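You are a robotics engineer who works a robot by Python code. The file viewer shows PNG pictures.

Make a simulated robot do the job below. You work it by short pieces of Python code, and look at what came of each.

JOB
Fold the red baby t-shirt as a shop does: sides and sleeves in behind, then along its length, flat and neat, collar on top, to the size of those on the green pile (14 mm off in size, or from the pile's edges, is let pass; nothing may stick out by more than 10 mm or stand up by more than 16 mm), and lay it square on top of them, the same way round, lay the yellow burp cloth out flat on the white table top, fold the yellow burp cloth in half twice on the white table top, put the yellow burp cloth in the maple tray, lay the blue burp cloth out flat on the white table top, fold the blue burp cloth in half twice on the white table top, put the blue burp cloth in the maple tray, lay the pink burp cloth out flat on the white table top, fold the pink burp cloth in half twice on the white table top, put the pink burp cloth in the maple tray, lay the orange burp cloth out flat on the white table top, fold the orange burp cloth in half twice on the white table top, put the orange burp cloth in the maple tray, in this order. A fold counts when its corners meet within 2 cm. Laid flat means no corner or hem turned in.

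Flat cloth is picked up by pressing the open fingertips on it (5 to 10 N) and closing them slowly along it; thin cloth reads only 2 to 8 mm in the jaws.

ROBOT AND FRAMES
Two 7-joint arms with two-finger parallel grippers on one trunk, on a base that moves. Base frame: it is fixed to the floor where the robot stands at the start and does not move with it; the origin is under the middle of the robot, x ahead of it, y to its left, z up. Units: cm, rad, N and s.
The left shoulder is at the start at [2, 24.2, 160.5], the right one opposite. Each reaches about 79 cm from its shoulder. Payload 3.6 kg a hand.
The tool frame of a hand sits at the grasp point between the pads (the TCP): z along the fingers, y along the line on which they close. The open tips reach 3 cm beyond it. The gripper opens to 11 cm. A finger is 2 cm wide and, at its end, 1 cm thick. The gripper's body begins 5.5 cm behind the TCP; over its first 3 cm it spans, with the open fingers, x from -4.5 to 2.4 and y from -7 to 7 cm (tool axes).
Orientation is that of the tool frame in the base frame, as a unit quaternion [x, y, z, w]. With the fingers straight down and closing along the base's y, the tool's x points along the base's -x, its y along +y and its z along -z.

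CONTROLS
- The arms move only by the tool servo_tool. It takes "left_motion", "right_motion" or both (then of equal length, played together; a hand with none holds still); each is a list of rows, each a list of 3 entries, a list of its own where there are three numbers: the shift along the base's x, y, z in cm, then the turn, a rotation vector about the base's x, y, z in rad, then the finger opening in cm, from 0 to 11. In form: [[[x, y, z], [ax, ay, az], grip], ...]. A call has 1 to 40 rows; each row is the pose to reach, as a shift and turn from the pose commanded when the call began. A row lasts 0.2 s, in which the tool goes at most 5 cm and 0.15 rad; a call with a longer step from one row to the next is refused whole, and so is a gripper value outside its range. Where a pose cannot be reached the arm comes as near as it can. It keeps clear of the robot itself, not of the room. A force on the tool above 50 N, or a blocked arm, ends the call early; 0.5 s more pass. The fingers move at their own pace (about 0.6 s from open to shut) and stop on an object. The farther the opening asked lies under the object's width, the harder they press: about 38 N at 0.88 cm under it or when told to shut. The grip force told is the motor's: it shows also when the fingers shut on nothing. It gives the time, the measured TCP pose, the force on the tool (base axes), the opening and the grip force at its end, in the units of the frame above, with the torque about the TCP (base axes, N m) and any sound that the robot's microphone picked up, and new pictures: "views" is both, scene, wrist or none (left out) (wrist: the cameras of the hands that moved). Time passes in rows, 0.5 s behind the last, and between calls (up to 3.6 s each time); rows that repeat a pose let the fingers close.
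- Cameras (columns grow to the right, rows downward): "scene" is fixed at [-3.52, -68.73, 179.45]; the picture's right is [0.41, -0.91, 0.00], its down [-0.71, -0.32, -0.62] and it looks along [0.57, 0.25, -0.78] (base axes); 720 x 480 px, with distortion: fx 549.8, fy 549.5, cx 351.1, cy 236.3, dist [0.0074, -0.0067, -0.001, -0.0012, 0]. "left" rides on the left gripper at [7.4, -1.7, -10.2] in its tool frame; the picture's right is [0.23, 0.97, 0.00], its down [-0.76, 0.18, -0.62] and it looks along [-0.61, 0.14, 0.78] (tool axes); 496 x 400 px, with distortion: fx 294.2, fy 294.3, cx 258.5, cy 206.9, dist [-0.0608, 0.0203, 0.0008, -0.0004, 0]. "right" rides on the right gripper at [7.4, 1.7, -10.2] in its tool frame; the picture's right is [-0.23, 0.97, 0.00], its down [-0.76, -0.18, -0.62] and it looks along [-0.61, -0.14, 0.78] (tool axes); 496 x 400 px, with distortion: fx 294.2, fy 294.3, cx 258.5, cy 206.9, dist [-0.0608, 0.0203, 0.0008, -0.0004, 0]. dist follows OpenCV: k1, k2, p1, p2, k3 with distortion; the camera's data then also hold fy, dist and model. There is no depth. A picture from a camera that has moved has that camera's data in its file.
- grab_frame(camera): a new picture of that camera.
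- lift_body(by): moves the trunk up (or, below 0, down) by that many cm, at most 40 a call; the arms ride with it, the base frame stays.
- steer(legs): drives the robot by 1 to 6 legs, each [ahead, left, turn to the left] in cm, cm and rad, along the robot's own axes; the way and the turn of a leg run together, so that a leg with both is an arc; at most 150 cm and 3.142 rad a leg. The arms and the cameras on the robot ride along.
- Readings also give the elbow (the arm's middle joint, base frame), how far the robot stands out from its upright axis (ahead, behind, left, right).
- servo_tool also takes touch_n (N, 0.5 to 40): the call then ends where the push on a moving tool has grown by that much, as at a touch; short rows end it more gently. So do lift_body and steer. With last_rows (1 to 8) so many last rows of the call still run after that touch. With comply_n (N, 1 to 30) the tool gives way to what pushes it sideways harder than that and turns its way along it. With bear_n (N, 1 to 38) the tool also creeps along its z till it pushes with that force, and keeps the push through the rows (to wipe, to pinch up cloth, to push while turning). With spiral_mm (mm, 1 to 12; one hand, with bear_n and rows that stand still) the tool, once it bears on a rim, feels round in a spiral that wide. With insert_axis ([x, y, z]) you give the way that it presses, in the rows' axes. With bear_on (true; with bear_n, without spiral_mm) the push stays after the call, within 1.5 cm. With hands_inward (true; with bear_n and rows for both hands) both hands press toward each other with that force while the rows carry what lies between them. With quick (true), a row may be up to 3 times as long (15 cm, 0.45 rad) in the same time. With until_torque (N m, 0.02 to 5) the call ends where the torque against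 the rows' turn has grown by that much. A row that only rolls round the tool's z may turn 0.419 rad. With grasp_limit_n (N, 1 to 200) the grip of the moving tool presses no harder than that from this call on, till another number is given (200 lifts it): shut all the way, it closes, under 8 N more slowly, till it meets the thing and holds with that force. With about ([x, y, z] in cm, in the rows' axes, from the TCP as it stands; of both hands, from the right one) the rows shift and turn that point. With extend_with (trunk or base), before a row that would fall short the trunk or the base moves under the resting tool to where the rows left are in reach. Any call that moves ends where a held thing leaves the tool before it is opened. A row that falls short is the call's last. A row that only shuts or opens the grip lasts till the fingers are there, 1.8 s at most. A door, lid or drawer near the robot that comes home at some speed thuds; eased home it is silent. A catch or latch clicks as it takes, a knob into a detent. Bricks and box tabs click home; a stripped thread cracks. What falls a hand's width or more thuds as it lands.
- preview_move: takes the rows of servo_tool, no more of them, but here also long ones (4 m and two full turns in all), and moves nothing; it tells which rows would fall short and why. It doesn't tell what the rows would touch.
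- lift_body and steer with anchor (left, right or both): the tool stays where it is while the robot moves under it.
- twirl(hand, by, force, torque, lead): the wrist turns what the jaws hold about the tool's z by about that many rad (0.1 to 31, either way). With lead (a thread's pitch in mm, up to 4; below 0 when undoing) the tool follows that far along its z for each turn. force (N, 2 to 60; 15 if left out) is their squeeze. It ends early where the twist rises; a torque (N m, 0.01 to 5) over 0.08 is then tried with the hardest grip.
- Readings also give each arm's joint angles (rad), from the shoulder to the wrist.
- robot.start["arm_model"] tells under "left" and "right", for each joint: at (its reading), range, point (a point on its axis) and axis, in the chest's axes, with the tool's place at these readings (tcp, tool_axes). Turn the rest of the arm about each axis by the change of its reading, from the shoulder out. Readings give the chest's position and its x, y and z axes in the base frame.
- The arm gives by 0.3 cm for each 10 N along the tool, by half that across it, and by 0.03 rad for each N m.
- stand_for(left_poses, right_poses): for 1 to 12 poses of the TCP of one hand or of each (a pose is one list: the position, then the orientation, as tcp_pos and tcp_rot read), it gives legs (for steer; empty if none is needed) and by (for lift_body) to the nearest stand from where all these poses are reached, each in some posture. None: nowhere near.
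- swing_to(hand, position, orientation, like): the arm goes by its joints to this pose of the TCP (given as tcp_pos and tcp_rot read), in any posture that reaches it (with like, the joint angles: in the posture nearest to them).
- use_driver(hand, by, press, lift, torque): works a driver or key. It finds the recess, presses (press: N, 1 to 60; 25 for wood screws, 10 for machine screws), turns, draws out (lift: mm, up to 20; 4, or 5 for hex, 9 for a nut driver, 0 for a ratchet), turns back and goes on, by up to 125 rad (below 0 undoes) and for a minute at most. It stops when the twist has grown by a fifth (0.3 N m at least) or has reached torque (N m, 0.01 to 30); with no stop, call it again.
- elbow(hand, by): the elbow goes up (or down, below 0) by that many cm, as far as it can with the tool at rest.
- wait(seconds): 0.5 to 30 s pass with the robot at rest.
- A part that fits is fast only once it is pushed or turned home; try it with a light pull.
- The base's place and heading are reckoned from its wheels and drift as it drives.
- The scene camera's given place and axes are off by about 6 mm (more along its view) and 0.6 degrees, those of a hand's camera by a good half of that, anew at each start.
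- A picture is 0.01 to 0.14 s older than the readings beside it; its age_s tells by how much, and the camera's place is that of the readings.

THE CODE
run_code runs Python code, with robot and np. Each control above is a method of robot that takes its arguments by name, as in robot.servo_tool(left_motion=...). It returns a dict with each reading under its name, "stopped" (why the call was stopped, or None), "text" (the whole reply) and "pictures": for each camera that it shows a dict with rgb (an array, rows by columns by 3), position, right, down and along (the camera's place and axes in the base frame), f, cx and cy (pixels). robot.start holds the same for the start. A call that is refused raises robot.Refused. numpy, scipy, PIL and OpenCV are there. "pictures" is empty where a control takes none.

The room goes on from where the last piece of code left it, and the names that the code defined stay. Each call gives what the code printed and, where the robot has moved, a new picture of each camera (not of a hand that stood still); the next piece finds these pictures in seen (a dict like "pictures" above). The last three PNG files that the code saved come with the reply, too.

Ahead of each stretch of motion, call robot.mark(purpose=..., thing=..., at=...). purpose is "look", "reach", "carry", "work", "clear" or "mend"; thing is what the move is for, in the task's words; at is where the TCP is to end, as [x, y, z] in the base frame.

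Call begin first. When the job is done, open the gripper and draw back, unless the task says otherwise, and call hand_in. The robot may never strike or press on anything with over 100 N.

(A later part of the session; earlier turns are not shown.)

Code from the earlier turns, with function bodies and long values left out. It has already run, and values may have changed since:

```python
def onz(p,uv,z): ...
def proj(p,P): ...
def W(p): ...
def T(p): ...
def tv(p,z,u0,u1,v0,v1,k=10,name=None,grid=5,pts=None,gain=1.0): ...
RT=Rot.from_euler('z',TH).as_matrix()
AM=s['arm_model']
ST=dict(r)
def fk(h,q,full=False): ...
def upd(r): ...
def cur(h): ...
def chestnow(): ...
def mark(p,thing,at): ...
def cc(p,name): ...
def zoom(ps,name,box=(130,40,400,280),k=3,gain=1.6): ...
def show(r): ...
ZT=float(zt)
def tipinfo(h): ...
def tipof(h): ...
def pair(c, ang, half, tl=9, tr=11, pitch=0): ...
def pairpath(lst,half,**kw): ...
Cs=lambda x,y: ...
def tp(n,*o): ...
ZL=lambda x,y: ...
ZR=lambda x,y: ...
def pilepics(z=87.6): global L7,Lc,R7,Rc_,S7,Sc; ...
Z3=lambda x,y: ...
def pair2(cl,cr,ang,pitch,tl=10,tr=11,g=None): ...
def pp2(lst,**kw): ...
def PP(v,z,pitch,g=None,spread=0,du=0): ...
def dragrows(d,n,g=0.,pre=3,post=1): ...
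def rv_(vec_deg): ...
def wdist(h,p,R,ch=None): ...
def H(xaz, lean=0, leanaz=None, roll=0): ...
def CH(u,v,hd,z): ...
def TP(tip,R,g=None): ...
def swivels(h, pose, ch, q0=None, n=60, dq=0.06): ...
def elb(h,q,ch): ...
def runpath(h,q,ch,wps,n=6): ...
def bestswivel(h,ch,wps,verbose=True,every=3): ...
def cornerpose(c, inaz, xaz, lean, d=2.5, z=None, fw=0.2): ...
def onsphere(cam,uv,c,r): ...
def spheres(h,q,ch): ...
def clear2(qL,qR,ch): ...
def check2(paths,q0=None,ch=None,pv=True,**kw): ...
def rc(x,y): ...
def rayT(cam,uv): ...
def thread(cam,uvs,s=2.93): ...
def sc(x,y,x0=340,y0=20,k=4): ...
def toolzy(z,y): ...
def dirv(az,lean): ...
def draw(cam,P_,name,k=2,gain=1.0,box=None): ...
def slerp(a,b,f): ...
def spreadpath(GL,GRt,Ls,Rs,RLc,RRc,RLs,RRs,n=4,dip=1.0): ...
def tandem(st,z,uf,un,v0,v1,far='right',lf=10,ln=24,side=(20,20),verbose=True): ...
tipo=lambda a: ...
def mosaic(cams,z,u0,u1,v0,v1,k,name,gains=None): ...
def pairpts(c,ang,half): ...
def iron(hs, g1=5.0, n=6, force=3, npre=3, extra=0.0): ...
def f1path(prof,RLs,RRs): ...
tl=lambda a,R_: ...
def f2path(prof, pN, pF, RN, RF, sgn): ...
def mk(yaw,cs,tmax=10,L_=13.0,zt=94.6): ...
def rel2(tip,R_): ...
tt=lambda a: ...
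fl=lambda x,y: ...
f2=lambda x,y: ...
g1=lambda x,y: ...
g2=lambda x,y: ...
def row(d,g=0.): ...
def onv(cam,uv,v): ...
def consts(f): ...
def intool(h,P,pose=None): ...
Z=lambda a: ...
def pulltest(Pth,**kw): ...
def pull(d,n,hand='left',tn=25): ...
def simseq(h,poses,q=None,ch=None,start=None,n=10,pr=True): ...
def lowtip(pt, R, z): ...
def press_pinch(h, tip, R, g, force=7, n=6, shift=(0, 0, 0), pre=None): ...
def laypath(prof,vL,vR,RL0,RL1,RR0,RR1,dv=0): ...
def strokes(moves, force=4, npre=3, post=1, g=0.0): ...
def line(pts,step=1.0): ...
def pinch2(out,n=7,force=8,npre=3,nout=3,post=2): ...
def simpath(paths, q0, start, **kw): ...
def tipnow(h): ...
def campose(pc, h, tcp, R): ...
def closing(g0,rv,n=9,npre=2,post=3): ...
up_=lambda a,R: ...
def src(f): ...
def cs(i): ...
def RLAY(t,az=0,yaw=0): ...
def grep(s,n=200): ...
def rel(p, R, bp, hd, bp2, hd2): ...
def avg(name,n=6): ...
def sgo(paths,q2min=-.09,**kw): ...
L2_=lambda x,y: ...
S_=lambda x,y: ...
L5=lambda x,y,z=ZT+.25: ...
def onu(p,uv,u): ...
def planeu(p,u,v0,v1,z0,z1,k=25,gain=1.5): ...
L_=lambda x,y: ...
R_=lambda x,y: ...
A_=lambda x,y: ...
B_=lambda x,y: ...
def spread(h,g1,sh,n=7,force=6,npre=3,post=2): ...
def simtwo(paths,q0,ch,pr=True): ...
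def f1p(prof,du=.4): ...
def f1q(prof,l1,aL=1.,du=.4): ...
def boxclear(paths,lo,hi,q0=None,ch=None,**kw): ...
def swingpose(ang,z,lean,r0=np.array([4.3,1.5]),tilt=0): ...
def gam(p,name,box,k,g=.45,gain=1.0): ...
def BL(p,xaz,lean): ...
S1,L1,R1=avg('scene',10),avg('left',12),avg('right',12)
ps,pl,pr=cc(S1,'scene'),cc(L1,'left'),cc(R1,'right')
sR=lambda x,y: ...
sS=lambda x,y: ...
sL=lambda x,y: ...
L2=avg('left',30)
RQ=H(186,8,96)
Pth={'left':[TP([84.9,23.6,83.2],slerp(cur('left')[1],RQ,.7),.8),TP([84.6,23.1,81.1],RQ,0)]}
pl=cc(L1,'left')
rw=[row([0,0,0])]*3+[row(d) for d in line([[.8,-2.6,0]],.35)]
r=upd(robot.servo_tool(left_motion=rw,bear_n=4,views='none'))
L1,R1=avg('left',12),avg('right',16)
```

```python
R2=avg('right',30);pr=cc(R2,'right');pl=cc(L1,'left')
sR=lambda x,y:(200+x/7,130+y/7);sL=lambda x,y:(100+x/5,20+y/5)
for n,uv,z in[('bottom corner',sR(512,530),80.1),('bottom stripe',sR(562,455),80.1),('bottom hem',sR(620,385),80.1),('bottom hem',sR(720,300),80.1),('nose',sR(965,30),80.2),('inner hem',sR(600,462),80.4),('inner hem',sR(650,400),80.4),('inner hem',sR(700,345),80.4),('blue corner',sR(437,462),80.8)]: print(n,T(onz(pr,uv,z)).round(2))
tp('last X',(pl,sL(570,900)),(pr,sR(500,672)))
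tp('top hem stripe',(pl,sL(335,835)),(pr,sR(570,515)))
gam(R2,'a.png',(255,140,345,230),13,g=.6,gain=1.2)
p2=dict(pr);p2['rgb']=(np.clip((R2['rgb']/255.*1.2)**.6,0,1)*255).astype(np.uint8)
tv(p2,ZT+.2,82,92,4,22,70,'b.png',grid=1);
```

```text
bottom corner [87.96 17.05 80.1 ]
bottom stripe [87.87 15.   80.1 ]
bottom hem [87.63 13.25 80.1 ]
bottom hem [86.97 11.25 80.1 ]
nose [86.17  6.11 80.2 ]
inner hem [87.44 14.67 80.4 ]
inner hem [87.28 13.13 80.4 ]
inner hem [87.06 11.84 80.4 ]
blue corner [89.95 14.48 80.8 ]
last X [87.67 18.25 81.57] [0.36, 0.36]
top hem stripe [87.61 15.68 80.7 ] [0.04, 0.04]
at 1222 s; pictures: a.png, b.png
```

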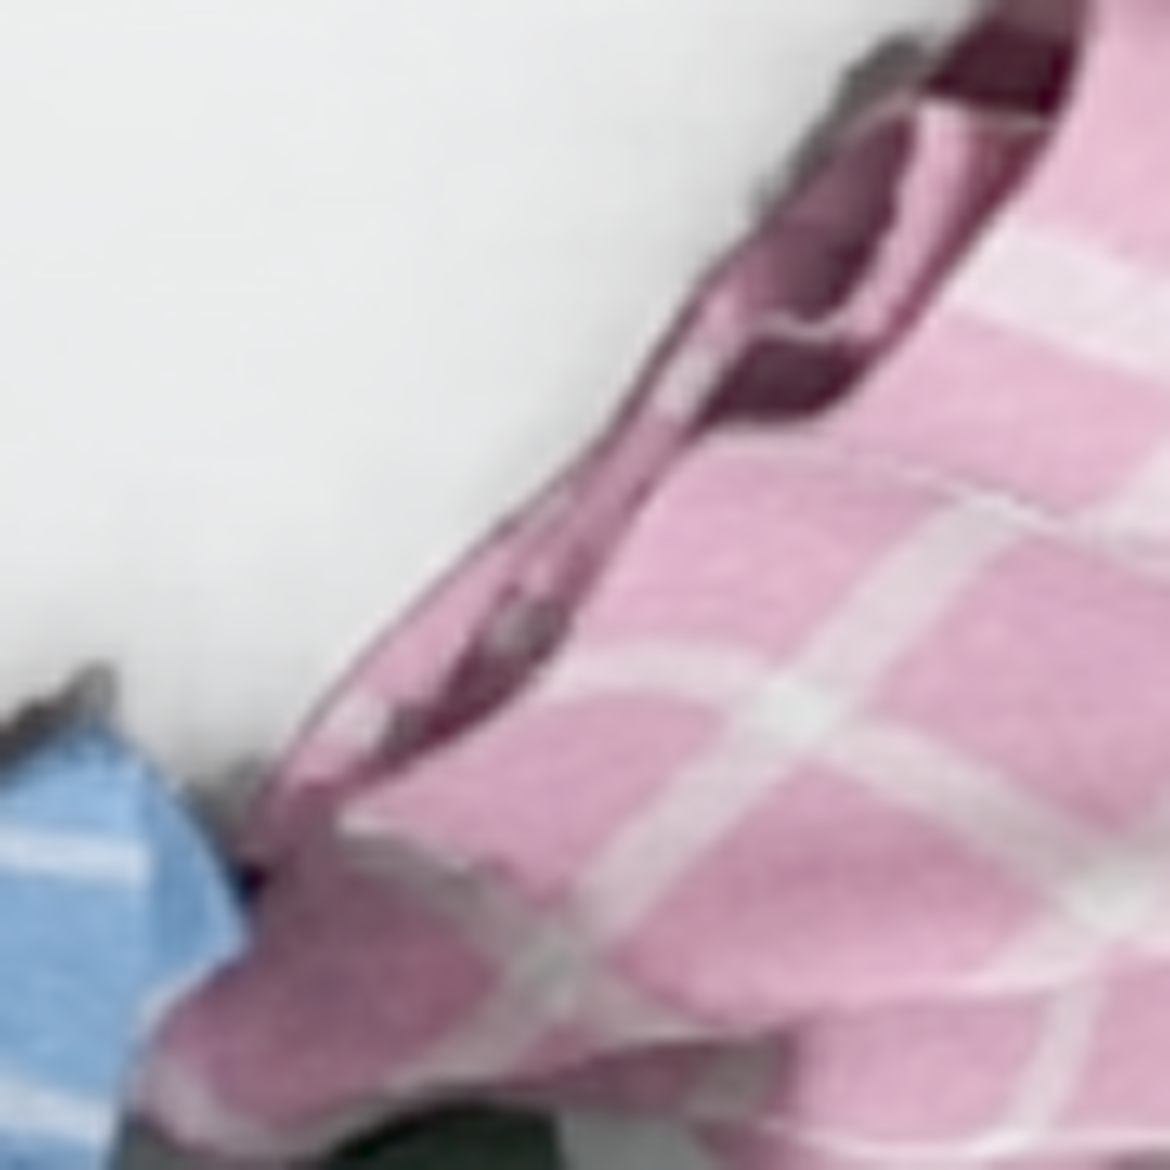

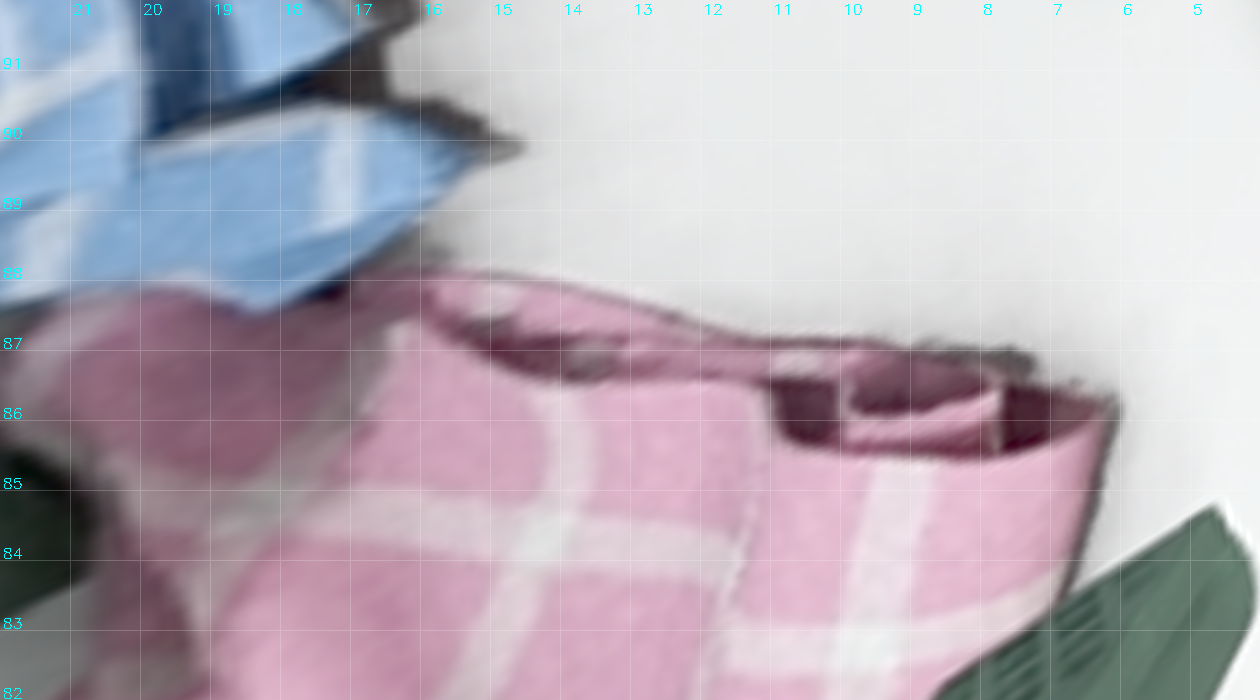

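```python
ch=chestnow();tL=tipnow('left');RL0=cur('left')[1]
qL0=np.array(ST['left_joint angles']);qL1=simseq('left',[TP(tL+[.3,-2.1,0],RL0,0)],pr=False)[-1]
RL2=H(186,-8,96);qL2=simseq('left',[TP(tL+[.3,-2.1,0],RL2,0)],pr=False)[-1]
for xaz in(-90,-65,-45,-20,0):
  for ln in(35,45,55):
    R=H(xaz,-ln)
    Q=simseq('right',[TP([88.8,14.2,80.9],R,0)],pr=False)[-1];sp=spheres('right',Q,ch);lo,hi=np.array(AM['right']['range']).T
    o,Rc=ch;p,_=fk('right',Q);err=np.linalg.norm(o+Rc@p-TP([88.8,14.2,80.9],R,0)[0])
    print(xaz,ln,'clear',[round(clear2(a,Q,ch)[0],1) for a in(qL0,qL1,qL2)],'minz %.1f'%(sp[:,2]-sp[:,3])[sp[:,3]>1.6].min(),'marg %.2f'%np.minimum(Q-lo,hi-Q).min(),'err %.1f'%err,Q.round(2))
```

```text
-90 35 clear [np.float64(-1.2), np.float64(-3.2), np.float64(-0.5)] minz 79.7 marg 0.76 err 0.0 [ 1.04  0.36 -1.53  1.4   1.37 -0.82 -0.03]
-90 45 clear [np.float64(0.3), np.float64(-1.8), np.float64(1.3)] minz 79.6 marg 0.81 err 0.0 [ 0.93  0.41 -1.44  1.4   1.41 -0.64 -0.28]
-90 55 clear [np.float64(1.9), np.float64(-0.2), np.float64(1.6)] minz 79.5 marg 0.83 err 0.0 [ 0.81  0.43 -1.32  1.36  1.65 -0.5  -0.7 ]
-65 35 clear [np.float64(-0.6), np.float64(-2.7), np.float64(0.2)] minz 79.7 marg 0.66 err 0.0 [ 1.06  0.25 -1.44  1.12  1.89 -1.08 -0.77]
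-65 45 clear [np.float64(0.9), np.float64(-1.2), np.float64(1.7)] minz 79.6 marg 0.67 err 0.0 [ 0.97  0.27 -1.33  1.05  2.05 -1.06 -1.02]
-65 55 clear [np.float64(2.5), np.float64(0.4), np.float64(1.8)] minz 79.5 marg 0.63 err 0.0 [ 0.89  0.25 -1.2   0.93  2.24 -1.13 -1.26]
-45 35 clear [np.float64(-0.5), np.float64(-2.3), np.float64(0.2)] minz 79.7 marg 0.48 err 0.0 [ 1.1   0.08 -1.4   0.77  2.13 -1.4  -1.17]
-45 45 clear [np.float64(1.1), np.float64(-0.8), np.float64(1.7)] minz 79.6 marg 0.41 err 0.0 [ 1.07  0.01 -1.29  0.53  2.31 -1.51 -1.38]
-45 55 clear [np.float64(-0.6), np.float64(-2.5), np.float64(0.2)] minz 81.3 marg 0.46 err 8.3 [ 0.92  0.28 -1.28  1.04  2.4  -1.46 -1.25]
-20 35 clear [np.float64(-1.7), np.float64(-1.9), np.float64(-1.6)] minz 80.3 marg 0.19 err 2.7 [ 1.16 -0.21 -1.33  0.24  2.22 -1.82 -1.57]
-20 45 clear [np.float64(-1.2), np.float64(-1.6), np.float64(-1.7)] minz 84.2 marg 0.43 err 8.9 [ 1.03  0.02 -1.12  0.71  2.39 -2.12 -1.21]
-20 55 clear [np.float64(42.5), np.float64(42.1), np.float64(42.9)] minz 67.6 marg 0.00 err 64.9 [ 2.97  2.57 -2.57  0.03 -2.86  2.86 -3.  ]
0 35 clear [np.float64(19.2), np.float64(17.5), np.float64(21.3)] minz 91.9 marg 0.00 err 33.3 [ 0.34  0.63 -0.64  2.51  2.17 -2.86  0.11]
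0 45 clear [np.float64(14.6), np.float64(13.8), np.float64(15.4)] minz 101.8 marg 0.00 err 41.4 [ 0.9  -0.4   0.05  1.73  2.48 -2.86 -1.36]
0 55 clear [np.float64(42.5), np.float64(42.1), np.float64(42.9)] minz 56.8 marg 0.00 err 94.8 [ 2.97  2.57 -2.57  0.03 -2.86  0.46 -3.  ]
at 1222 s; pictures: none, as the robot has not moved
```

```python
RPN=tl(6,H(-90,-48));g=3.4
M=RT.T@RPN.as_matrix();sg=-1 if M[0,1]>0 else 1
off=M@[1,sg*(g/2+1),0];print(M.round(2),off.round(2))
pin=np.array([87.45,14.4,80.15]);tipP=pin-off;print(tipP)
Pth={'right':[TP([92.3,8.5,85],slerp(cur('right')[1],RPN,.6),5),TP(tipP+[.5,-1.2,1.6],RPN,g),TP(tipP+[.25,-.2,.7],RPN,g)]}
check2(Pth,pv=False,step=2.2)
mark('reach','pink burp cloth',TP(tipP,RPN,g)[0])
r=sgo(Pth,step=2.2,cmin=.3)
R1=avg('right',20);gam(R1,'a.png',(130,60,400,240),5,g=.55,gain=1.3);L1=avg('left',12);gam(L1,'b.png',(20,60,300,260),5,g=.6,gain=1.6)
```

```text
[[ 0.08 -0.99  0.07]
 [-0.67 -0.    0.74]
 [-0.74 -0.1  -0.67]] [-2.61 -0.67 -1.02]
[90.06 15.07 81.17]
  right q_end [ 0.91  0.41 -1.41  1.41  1.3  -0.57 -0.31] elb [ 79.9 -27.5 105.5] | arm max v 16.1, elbow min z 105.5, q2min 0.41 q4min 1.41 q6 -1.30..-0.57 err 0.0
  clearance 0.2 (14, 19) row 8
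  right q_end [ 0.91  0.41 -1.41  1.41  1.3  -0.57 -0.31] elb [ 79.9 -27.5 105.5] | arm max v 16.1, elbow min z 105.5, q2min 0.41 q4min 1.41 q6 -1.30..-0.57 err 0.0
  clearance 0.2 (14, 19) row 8
Traceback (most recent call last):
  File "code595", line 8, in <module>
    r=sgo(Pth,step=2.2,cmin=.3)
  File "code463", line 8, in sgo
    return _sgo(paths,**kw)
  File "code304", line 22, in sgo
    check2(paths,pv=False,**pk);raise RuntimeError('not moved: '+'; '.join(bad))
                                ^^^^^^^^^^^^^^^^^^^^^^^^^^^^^^^^^^^^^^^^^^^^^^^^
RuntimeError: not moved: clearance 0.2
at 1222 s; pictures: scene
```

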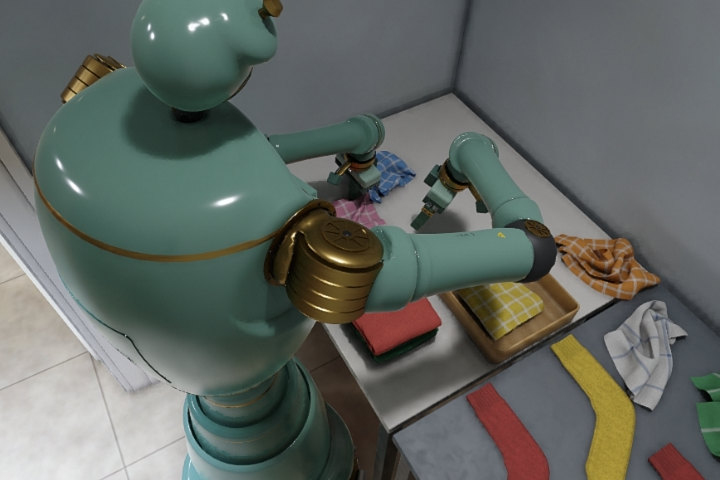

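```python
ML=RT.T@RL0.as_matrix();sgL=-1 if ML[1,1]>0 else 1
cL=tL+ML@[1,sgL*.8,0];print('left contact',cL.round(2))
def LP(c,R): return TP(np.array(c)-(RT.T@R.as_matrix())@[1,sgL*.8,0],R,0)
def RPp(c,R,g):
    M=RT.T@R.as_matrix();s=-1 if M[0,1]>0 else 1
    return TP(np.array(c)-M@[1,s*(g/2+1),0],R,g)
for tL_,ln in[(15,3),(25,3),(32,3),(25,0)]:
  RLn=tl(tL_,H(186,ln,96));qa,qb=simseq('left',[LP(cL,RLn),LP(cL+[.3,-2.1,0],RLn)],pr=False)
  for g,t,l in[(8,3,50),(10,2.5,50),(10,2.5,53)]:
    Q=simseq('right',[RPp(pin,tl(t,H(-90,-l)),g)],pr=False)[-1];sp=spheres('right',Q,ch)
    print(tL_,ln,g,l,[round(float(clear2(a,Q,ch)[0]),1) for a in(qa,qb)],clear2(qb,Q,ch)[1],'q2',qb[1].round(2),'low',np.sort((sp[:,2]-sp[:,3]))[:6].round(1))
print(spheres('right',Q,ch)[10:].round(1))
```

```text
left contact [84.52 19.17 80.2 ]
15 3 8 50 [1.7, -0.3] 13 q2 0.21 low [79.8 81.1 81.4 83.  85.  85.2]
15 3 10 50 [2.0, 0.0] 13 q2 0.21 low [79.8 81.1 81.4 83.  85.  85.2]
15 3 10 53 [2.5, 0.6] 13 q2 0.21 low [79.8 80.6 81.  82.8 84.6 84.8]
25 3 8 50 [2.4, 0.5] 13 q2 0.29 low [79.8 81.1 81.4 83.  85.  85.2]
25 3 10 50 [2.9, 1.1] 13 q2 0.29 low [79.8 81.1 81.4 83.  85.  85.2]
25 3 10 53 [3.4, 1.6] 13 q2 0.29 low [79.8 80.6 81.  82.8 84.6 84.8]
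32 3 8 50 [3.0, 1.3] 13 q2 0.34 low [79.8 81.1 81.4 83.  85.  85.2]
32 3 10 50 [3.7, 2.0] 13 q2 0.34 low [79.8 81.1 81.4 83.  85.  85.2]
32 3 10 53 [4.1, 2.4] 13 q2 0.34 low [79.8 80.6 81.  82.8 84.6 84.8]
25 0 8 50 [2.9, 1.0] 13 q2 0.31 low [79.8 81.1 81.4 83.  85.  85.2]
25 0 10 50 [3.5, 1.7] 13 q2 0.31 low [79.8 81.1 81.4 83.  85.  85.2]
25 0 10 53 [3.9, 2.1] 13 q2 0.31 low [79.8 80.6 81.  82.8 84.6 84.8]
[[90.9 -5.9 95.9  4.8]
 [92.8 -2.6 94.4  4.8]
 [93.   1.4 91.4  4.5]
 [98.   8.  89.6  2.5]
 [98.1  6.5 87.6  2.5]
 [95.1  8.  89.4  2.5]
 [95.1  6.5 87.4  2.5]
 [91.1  8.  89.3  2.5]
 [91.1  6.5 87.3  2.5]
 [88.1  8.  89.1  2.5]
 [88.1  6.5 87.1  2.5]
 [93.3 10.2 84.8  2. ]
 [93.3 12.6 83.   2. ]
 [93.4 14.2 81.8  2. ]
 [91.6 -1.  83.2  2.6]]
at 1222 s; pictures: none, as the robot has not moved
```

```python
RLn=tl(25,H(186,3,96));RPN=tl(2.5,H(-90,-50));g=10
cL2=cL+[0,-.05,.0]
Pth={'left':[LP(cL2,slerp(RL0,RLn,.4)),LP(cL2,slerp(RL0,RLn,.8)),LP(cL2,RLn)],
     'right':[TP([93.8,8.0,85],slerp(cur('right')[1],RPN,.6),g),RPp(pin+[.5,-1.6,1.7],RPN,g),RPp(pin+[.25,-.2,.7],RPN,g)]}
check2(Pth,pv=False,step=2.2,astep=.1)
r=sgo(Pth,step=2.2,astep=.1,cmin=.8)
R1=avg('right',20);gam(R1,'a.png',(230,60,496,260),5,g=.55,gain=1.3);L1=avg('left',12);gam(L1,'b.png',(20,60,320,260),5,g=.6,gain=1.6)
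```

```text
left q_end [ 0.46  0.34 -0.85  1.77  0.74 -1.7   1.21] elb [51.3 33.4 98.1] | arm max v 39.4, elbow min z 98.1, q2min 0.10 q4min 1.39 q6 -2.25..-1.70 err 0.0
  right q_end [ 0.92  0.37 -1.34  1.22  1.68 -0.61 -0.66] elb [ 80.1 -26.1 105.6] | arm max v 16.1, elbow min z 105.6, q2min 0.37 q4min 1.22 q6 -1.31..-0.61 err 0.0
  clearance 3.0 (13, 19) row 9
t=1224.0 stopped: None
  > stops so far: 4, the hardest at 51 N
  left [84.14 19.76 83.33] z [ 0.41  0.05 -0.91] F [0.24 0.68 2.7 ] op 0.01 29.8 elb [51.23 33.39 97.96] q [ 0.46  0.34 -0.84  1.77  0.74 -1.7   1.2 ]
  right [93.96 12.51 83.81] z [ 0.02  0.77 -0.64] F [-0.15 -0.98 -0.5 ] op 9.94 0.1 elb [ 80.09 -25.97 105.7 ] q [ 0.93  0.37 -1.33  1.21  1.71 -0.62 -0.69]
at 1224 s; pictures: scene, right, left, a.png, b.png
```

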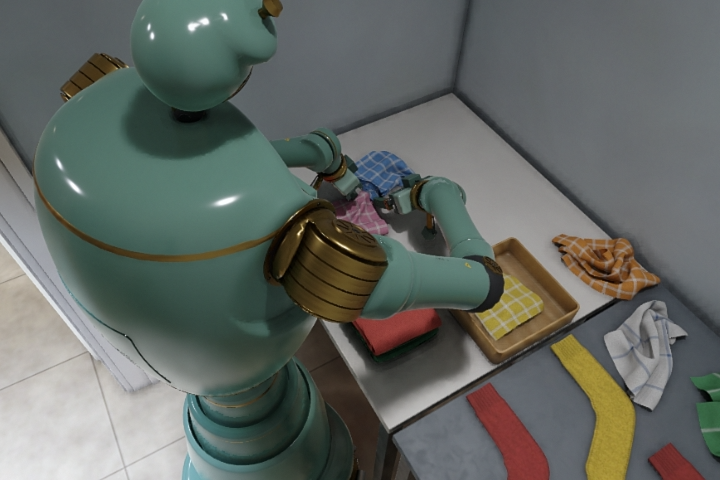

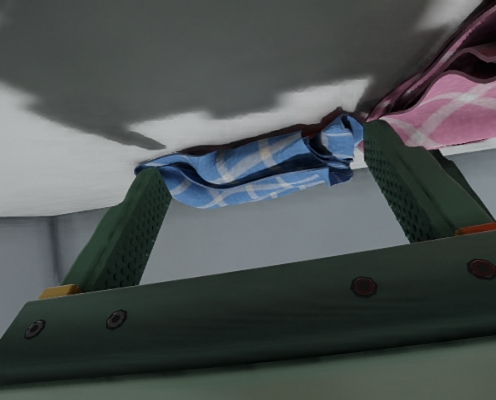

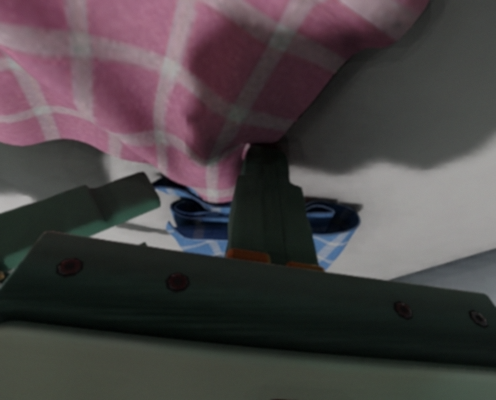

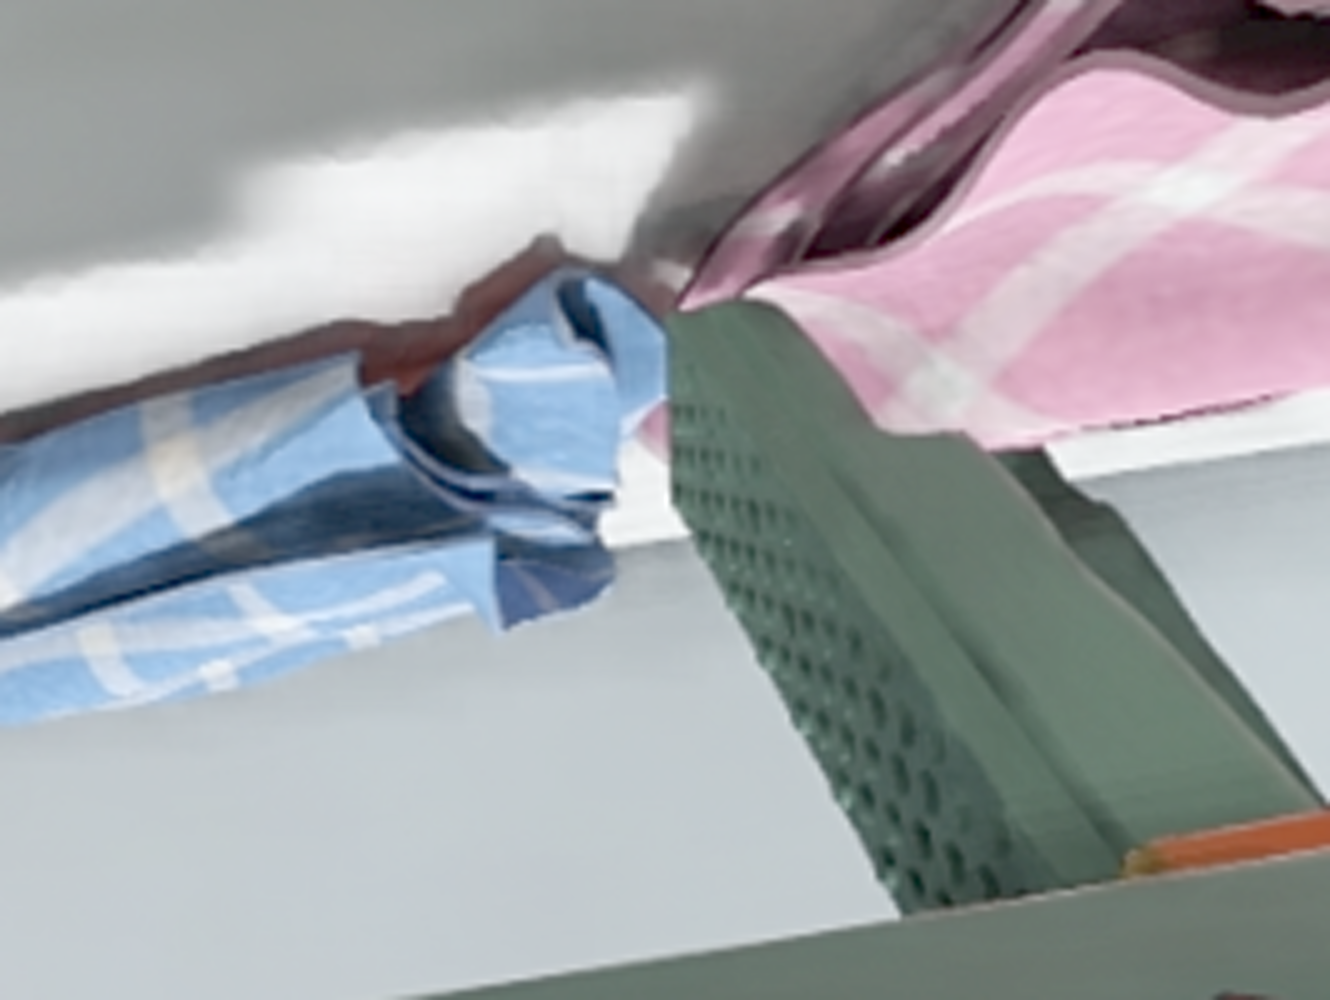

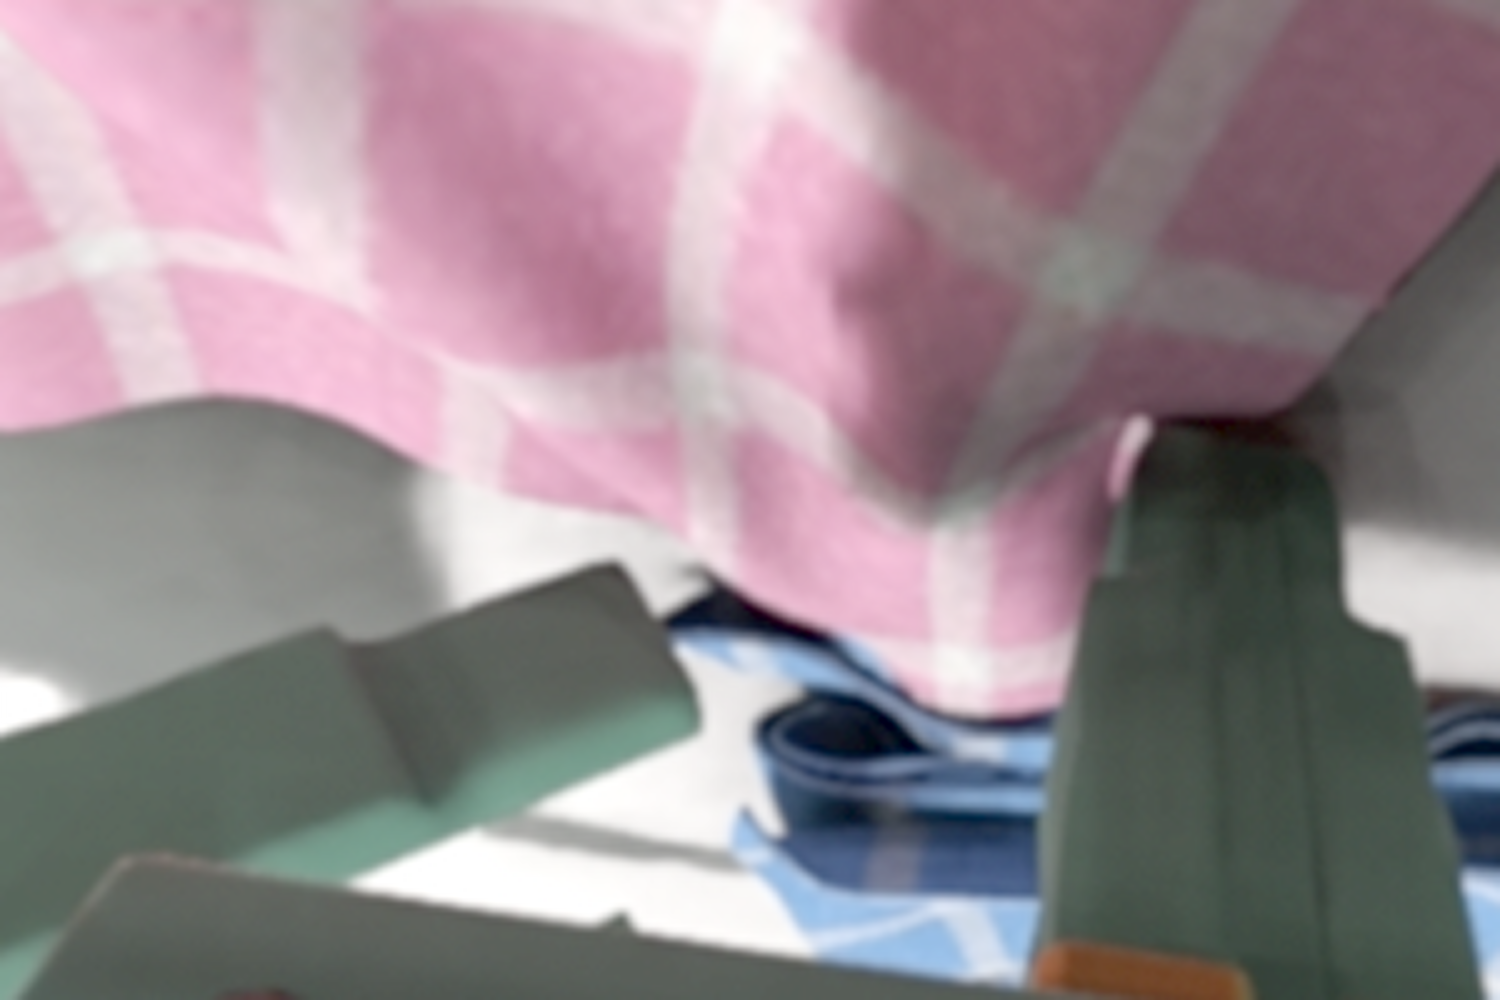

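```python
pr=cc(R1,'right');sR=lambda x,y:(230+x/5,60+y/5)
for n,uv,z in[('bottom hem',sR(745,212),80.2),('bottom hem',sR(830,140),80.2),('bottom hem',sR(690,298),80.3),('bottom stripe',sR(770,218),80.2),('inner R hem',sR(812,225),80.45),('inner R hem',sR(880,140),80.45),('finger',sR(680,315),80.9),('finger',sR(745,300),80.9)]: print(n,T(onz(pr,uv,z)).round(2))
M=RT.T@cur('right')[1].as_matrix();s=-1 if M[0,1]>0 else 1
print([ (tipnow('right')+M@[1,s*(9.94/2+k),0]).round(2) for k in(0,1)])
```

```text
bottom hem [87.95 14.15 80.2 ]
bottom hem [87.64 12.66 80.2 ]
bottom hem [87.97 16.42 80.3 ]
bottom stripe [87.64 14.45 80.2 ]
inner R hem [87.41 14.05 80.45]
inner R hem [87.46 12.15 80.45]
finger [88.52 14.72 80.9 ]
finger [87.95 14.56 80.9 ]
[array([89.09, 14.16, 80.93]), array([88.09, 14.16, 80.9 ])]
at 1224 s; pictures: none, as the robot has not moved
```

```python
mark('work','pink burp cloth',T(ST['right_tcp_pos'])+[-.75,.2,-.85])
r=upd(robot.servo_tool(right_motion=[row([-.3,.15,-.3],10),row([-.72,.2,-.5],10)]+[row([-.75,.2,-.5-.1*i],10) for i in range(1,6)],touch_n=4,views='none'));show(r)
R1=avg('right',20);gam(R1,'a.png',(300,60,496,200),6,g=.55,gain=1.3)
```

```text
t=1226.2 stopped: stopped in row 7 (right hand): the force on the tool changed by as much as was asked; the commanded pose now lies on the row's line, as far along as the tool got
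  > stops so far: 4, the hardest at 51 N
  > stopped in row 7 (right hand): the force on the tool changed by as much as was asked; the commanded pose now lies on the row's line, as far along as the tool got
  left [84.14 19.76 83.33] z [ 0.41  0.05 -0.91] F [-0.17  0.74  2.4 ] op 0.01 29.5 elb [51.23 33.39 97.96] q [ 0.46  0.34 -0.84  1.77  0.74 -1.7   1.2 ]
  right [93.12 12.75 83.04] z [ 0.02  0.77 -0.64] F [-0.23  0.82  1.8 ] op 9.94 0.0 elb [ 79.87 -26.02 105.11] q [ 0.91  0.36 -1.33  1.21  1.7  -0.6  -0.7 ]
at 1226 s; pictures: scene, right, a.png
```

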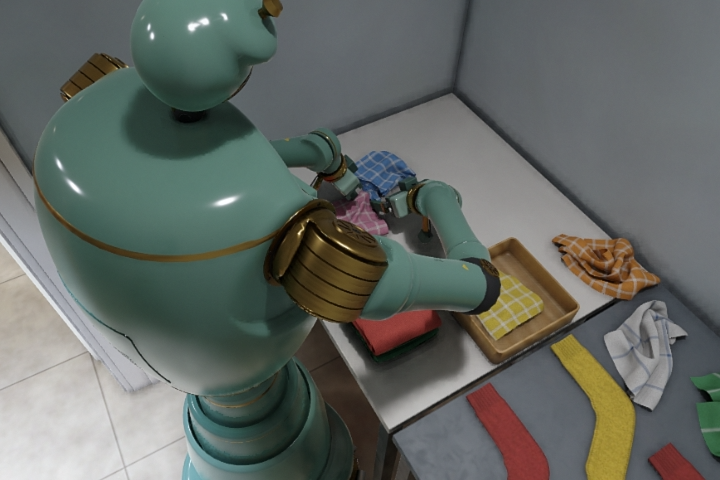

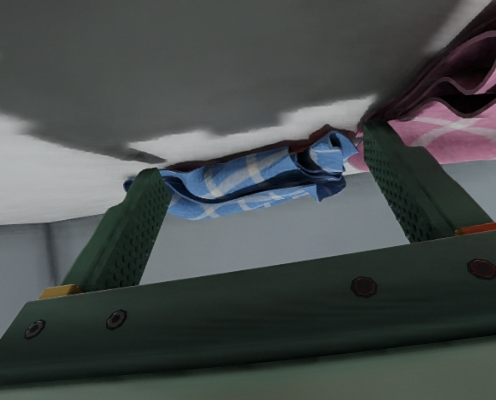

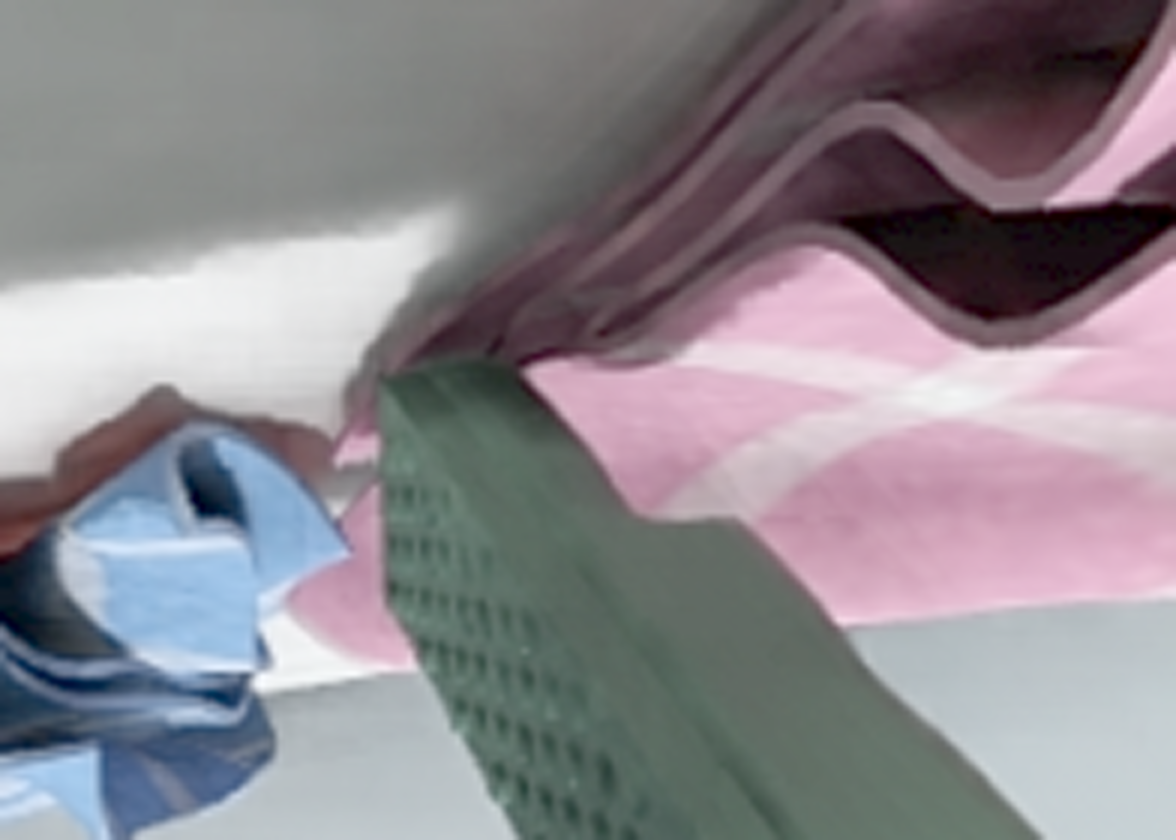

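```python
mark('work','pink burp cloth',T(ST['left_tcp_pos'])+[.4,-2.1,0])
d=line([[.4,-2.1,0]],.3);n=len(d)
lw=[row([0,0,-.03])]+[row(np.array(x)+[0,0,-.03]) for x in d];rw=[row([.12,0,-.08],10)]*(n+1)
r=upd(robot.servo_tool(left_motion=lw,right_motion=rw,views='none'));show(r)
R1=avg('right',20);gam(R1,'a.png',(300,20,496,200),6,g=.55,gain=1.3);L1=avg('left',12);gam(L1,'b.png',(60,20,380,260),4.5,g=.6,gain=1.6);zoom([avg('scene',10)],'c.png',box=(315,150,405,240),k=10,gain=1.8)
```

```text
t=1228.2 stopped: None
  > stops so far: 4, the hardest at 51 N
  left [84.44 17.74 83.43] z [ 0.41  0.05 -0.91] F [0.17 1.12 0.9 ] op 0.01 29.3 elb [51.86 31.68 97.77] q [ 0.46  0.28 -0.85  1.75  0.72 -1.73  1.23]
  right [93.18 12.73 83.03] z [ 0.02  0.77 -0.64] F [-0.93  0.93  3.  ] op 9.93 0.5 elb [ 79.71 -25.92 105.2 ] q [ 0.91  0.36 -1.33  1.21  1.7  -0.6  -0.7 ]
at 1228 s; pictures: scene, left, a.png, b.png, c.png
```

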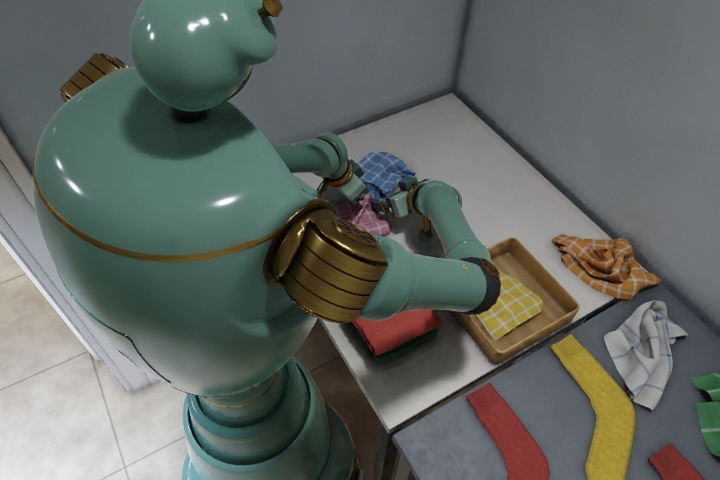

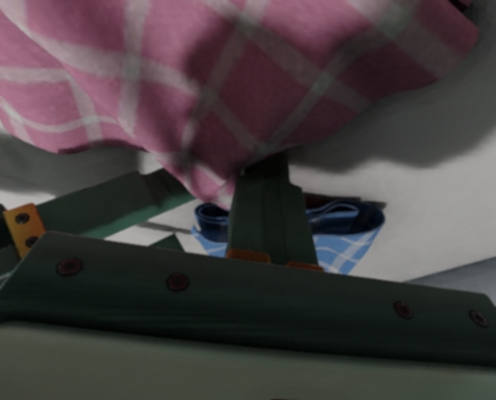

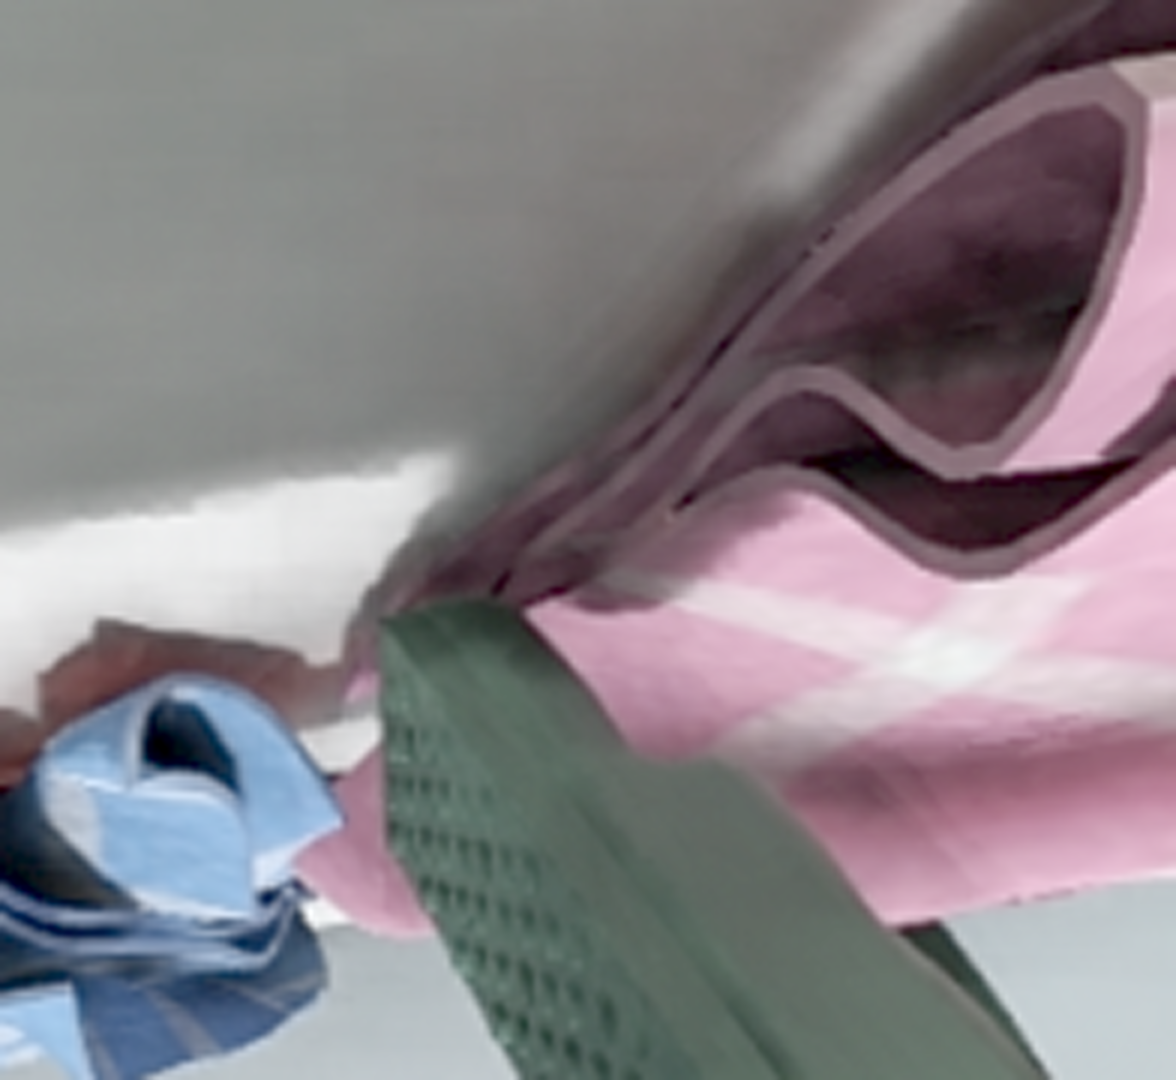

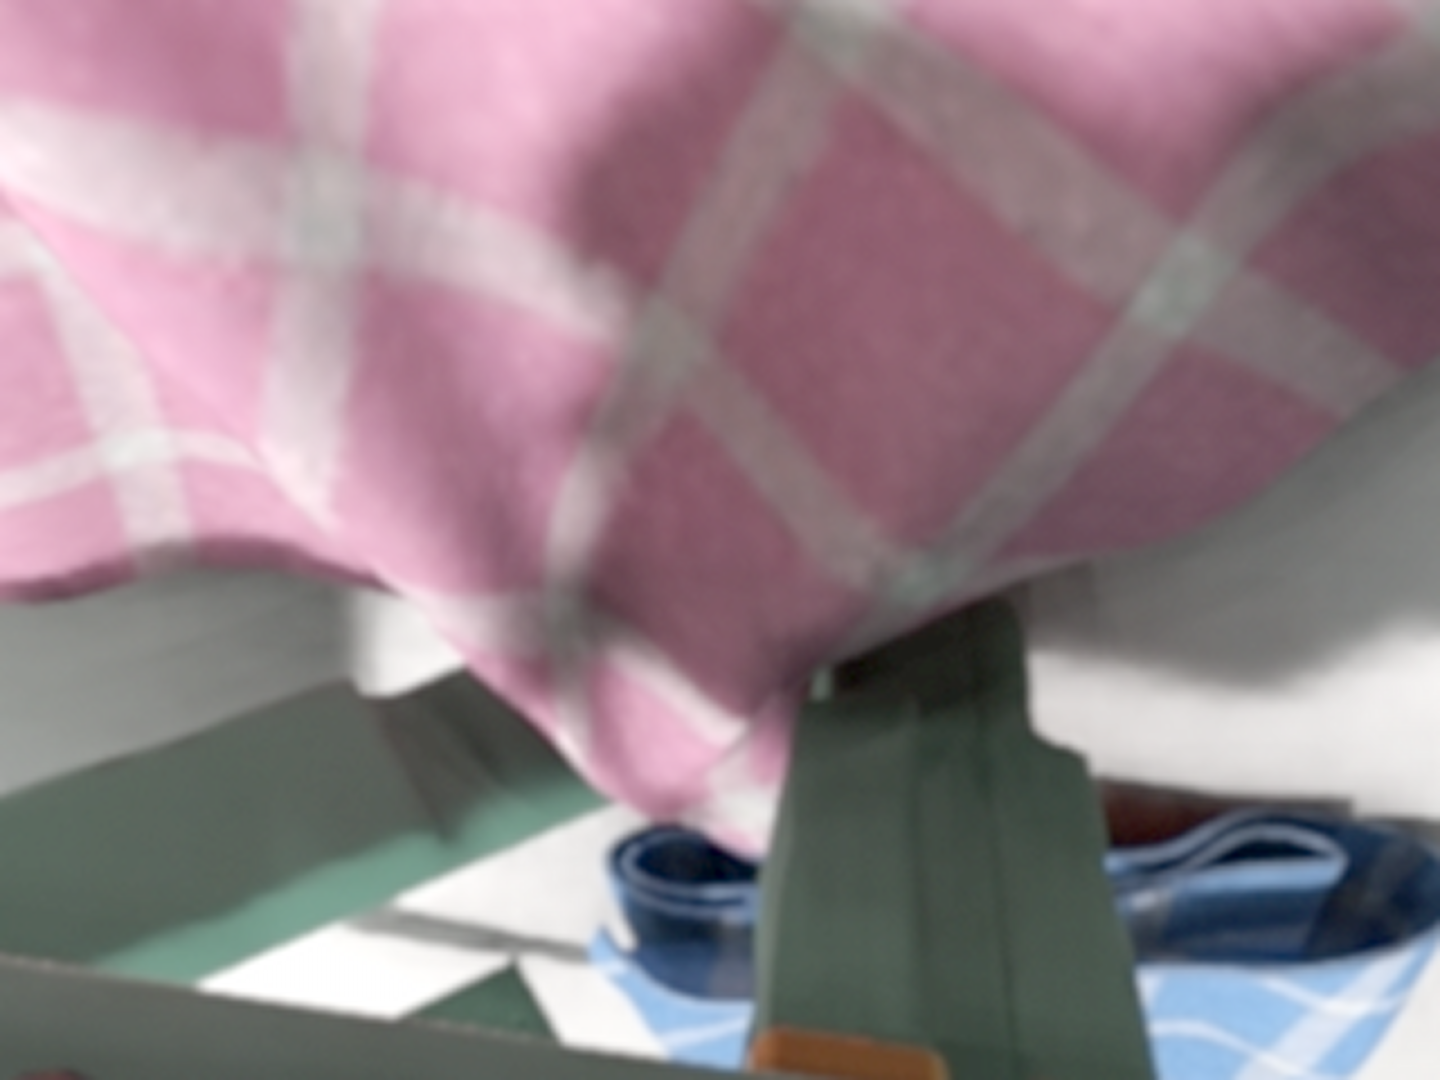

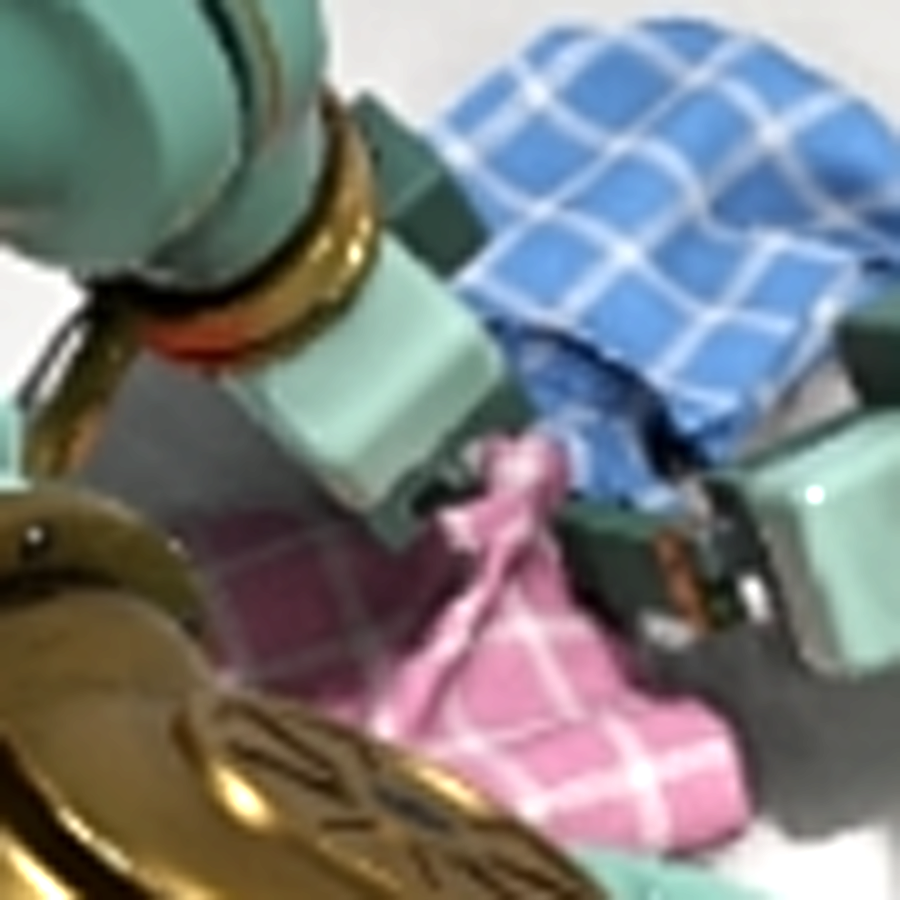

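```python
mark('clear','pink burp cloth',[84.5,22,88])
t0=tipnow('left');Rv=tl(20,H(186,-8,96))
Pth={'left':[TP(t0+[-.2,.5,1.0],RLn,0),TP(t0+[0,2.2,3.4],slerp(RLn,Rv,.5),0),TP(t0+[.8,3.8,4.8],Rv,0)]}
check2(Pth,pv=False,step=1.5)
r=sgo(Pth,step=1.5,cmin=.5)
R1=avg('right',20);gam(R1,'a.png',(300,20,496,200),6,g=.55,gain=1.3);L1=avg('left',20);gam(L1,'b.png',(80,20,320,200),6,g=.6,gain=1.6);S1=avg('scene',10);zoom([S1],'c.png',box=(315,150,405,240),k=10,gain=1.8)
```

```text
left q_end [ 0.53  0.39 -0.68  1.79  1.12 -1.79  1.09] elb [52.7 35.7 99.7] | arm max v 41.7, elbow min z 97.7, q2min 0.29 q4min 1.76 q6 -1.80..-1.74 err 0.0
  clearance 1.5 (13, 19) row 0
t=1230.1 stopped: None
  > stops so far: 4, the hardest at 51 N
  left [85.59 21.91 88.15] z [ 0.35 -0.14 -0.93] F [ 0.72  0.53 -0.1 ] op 0.01 30.0 elb [52.77 35.22 99.6 ] q [ 0.53  0.38 -0.68  1.79  1.11 -1.8   1.09]
  right [93.26 12.61 82.99] z [ 0.02  0.77 -0.64] F [-0.31  0.76  2.4 ] op 9.93 0.8 elb [ 79.71 -25.92 105.2 ] q [ 0.91  0.36 -1.33  1.21  1.7  -0.6  -0.7 ]
at 1230 s; pictures: scene, left, a.png, b.png, c.png
```

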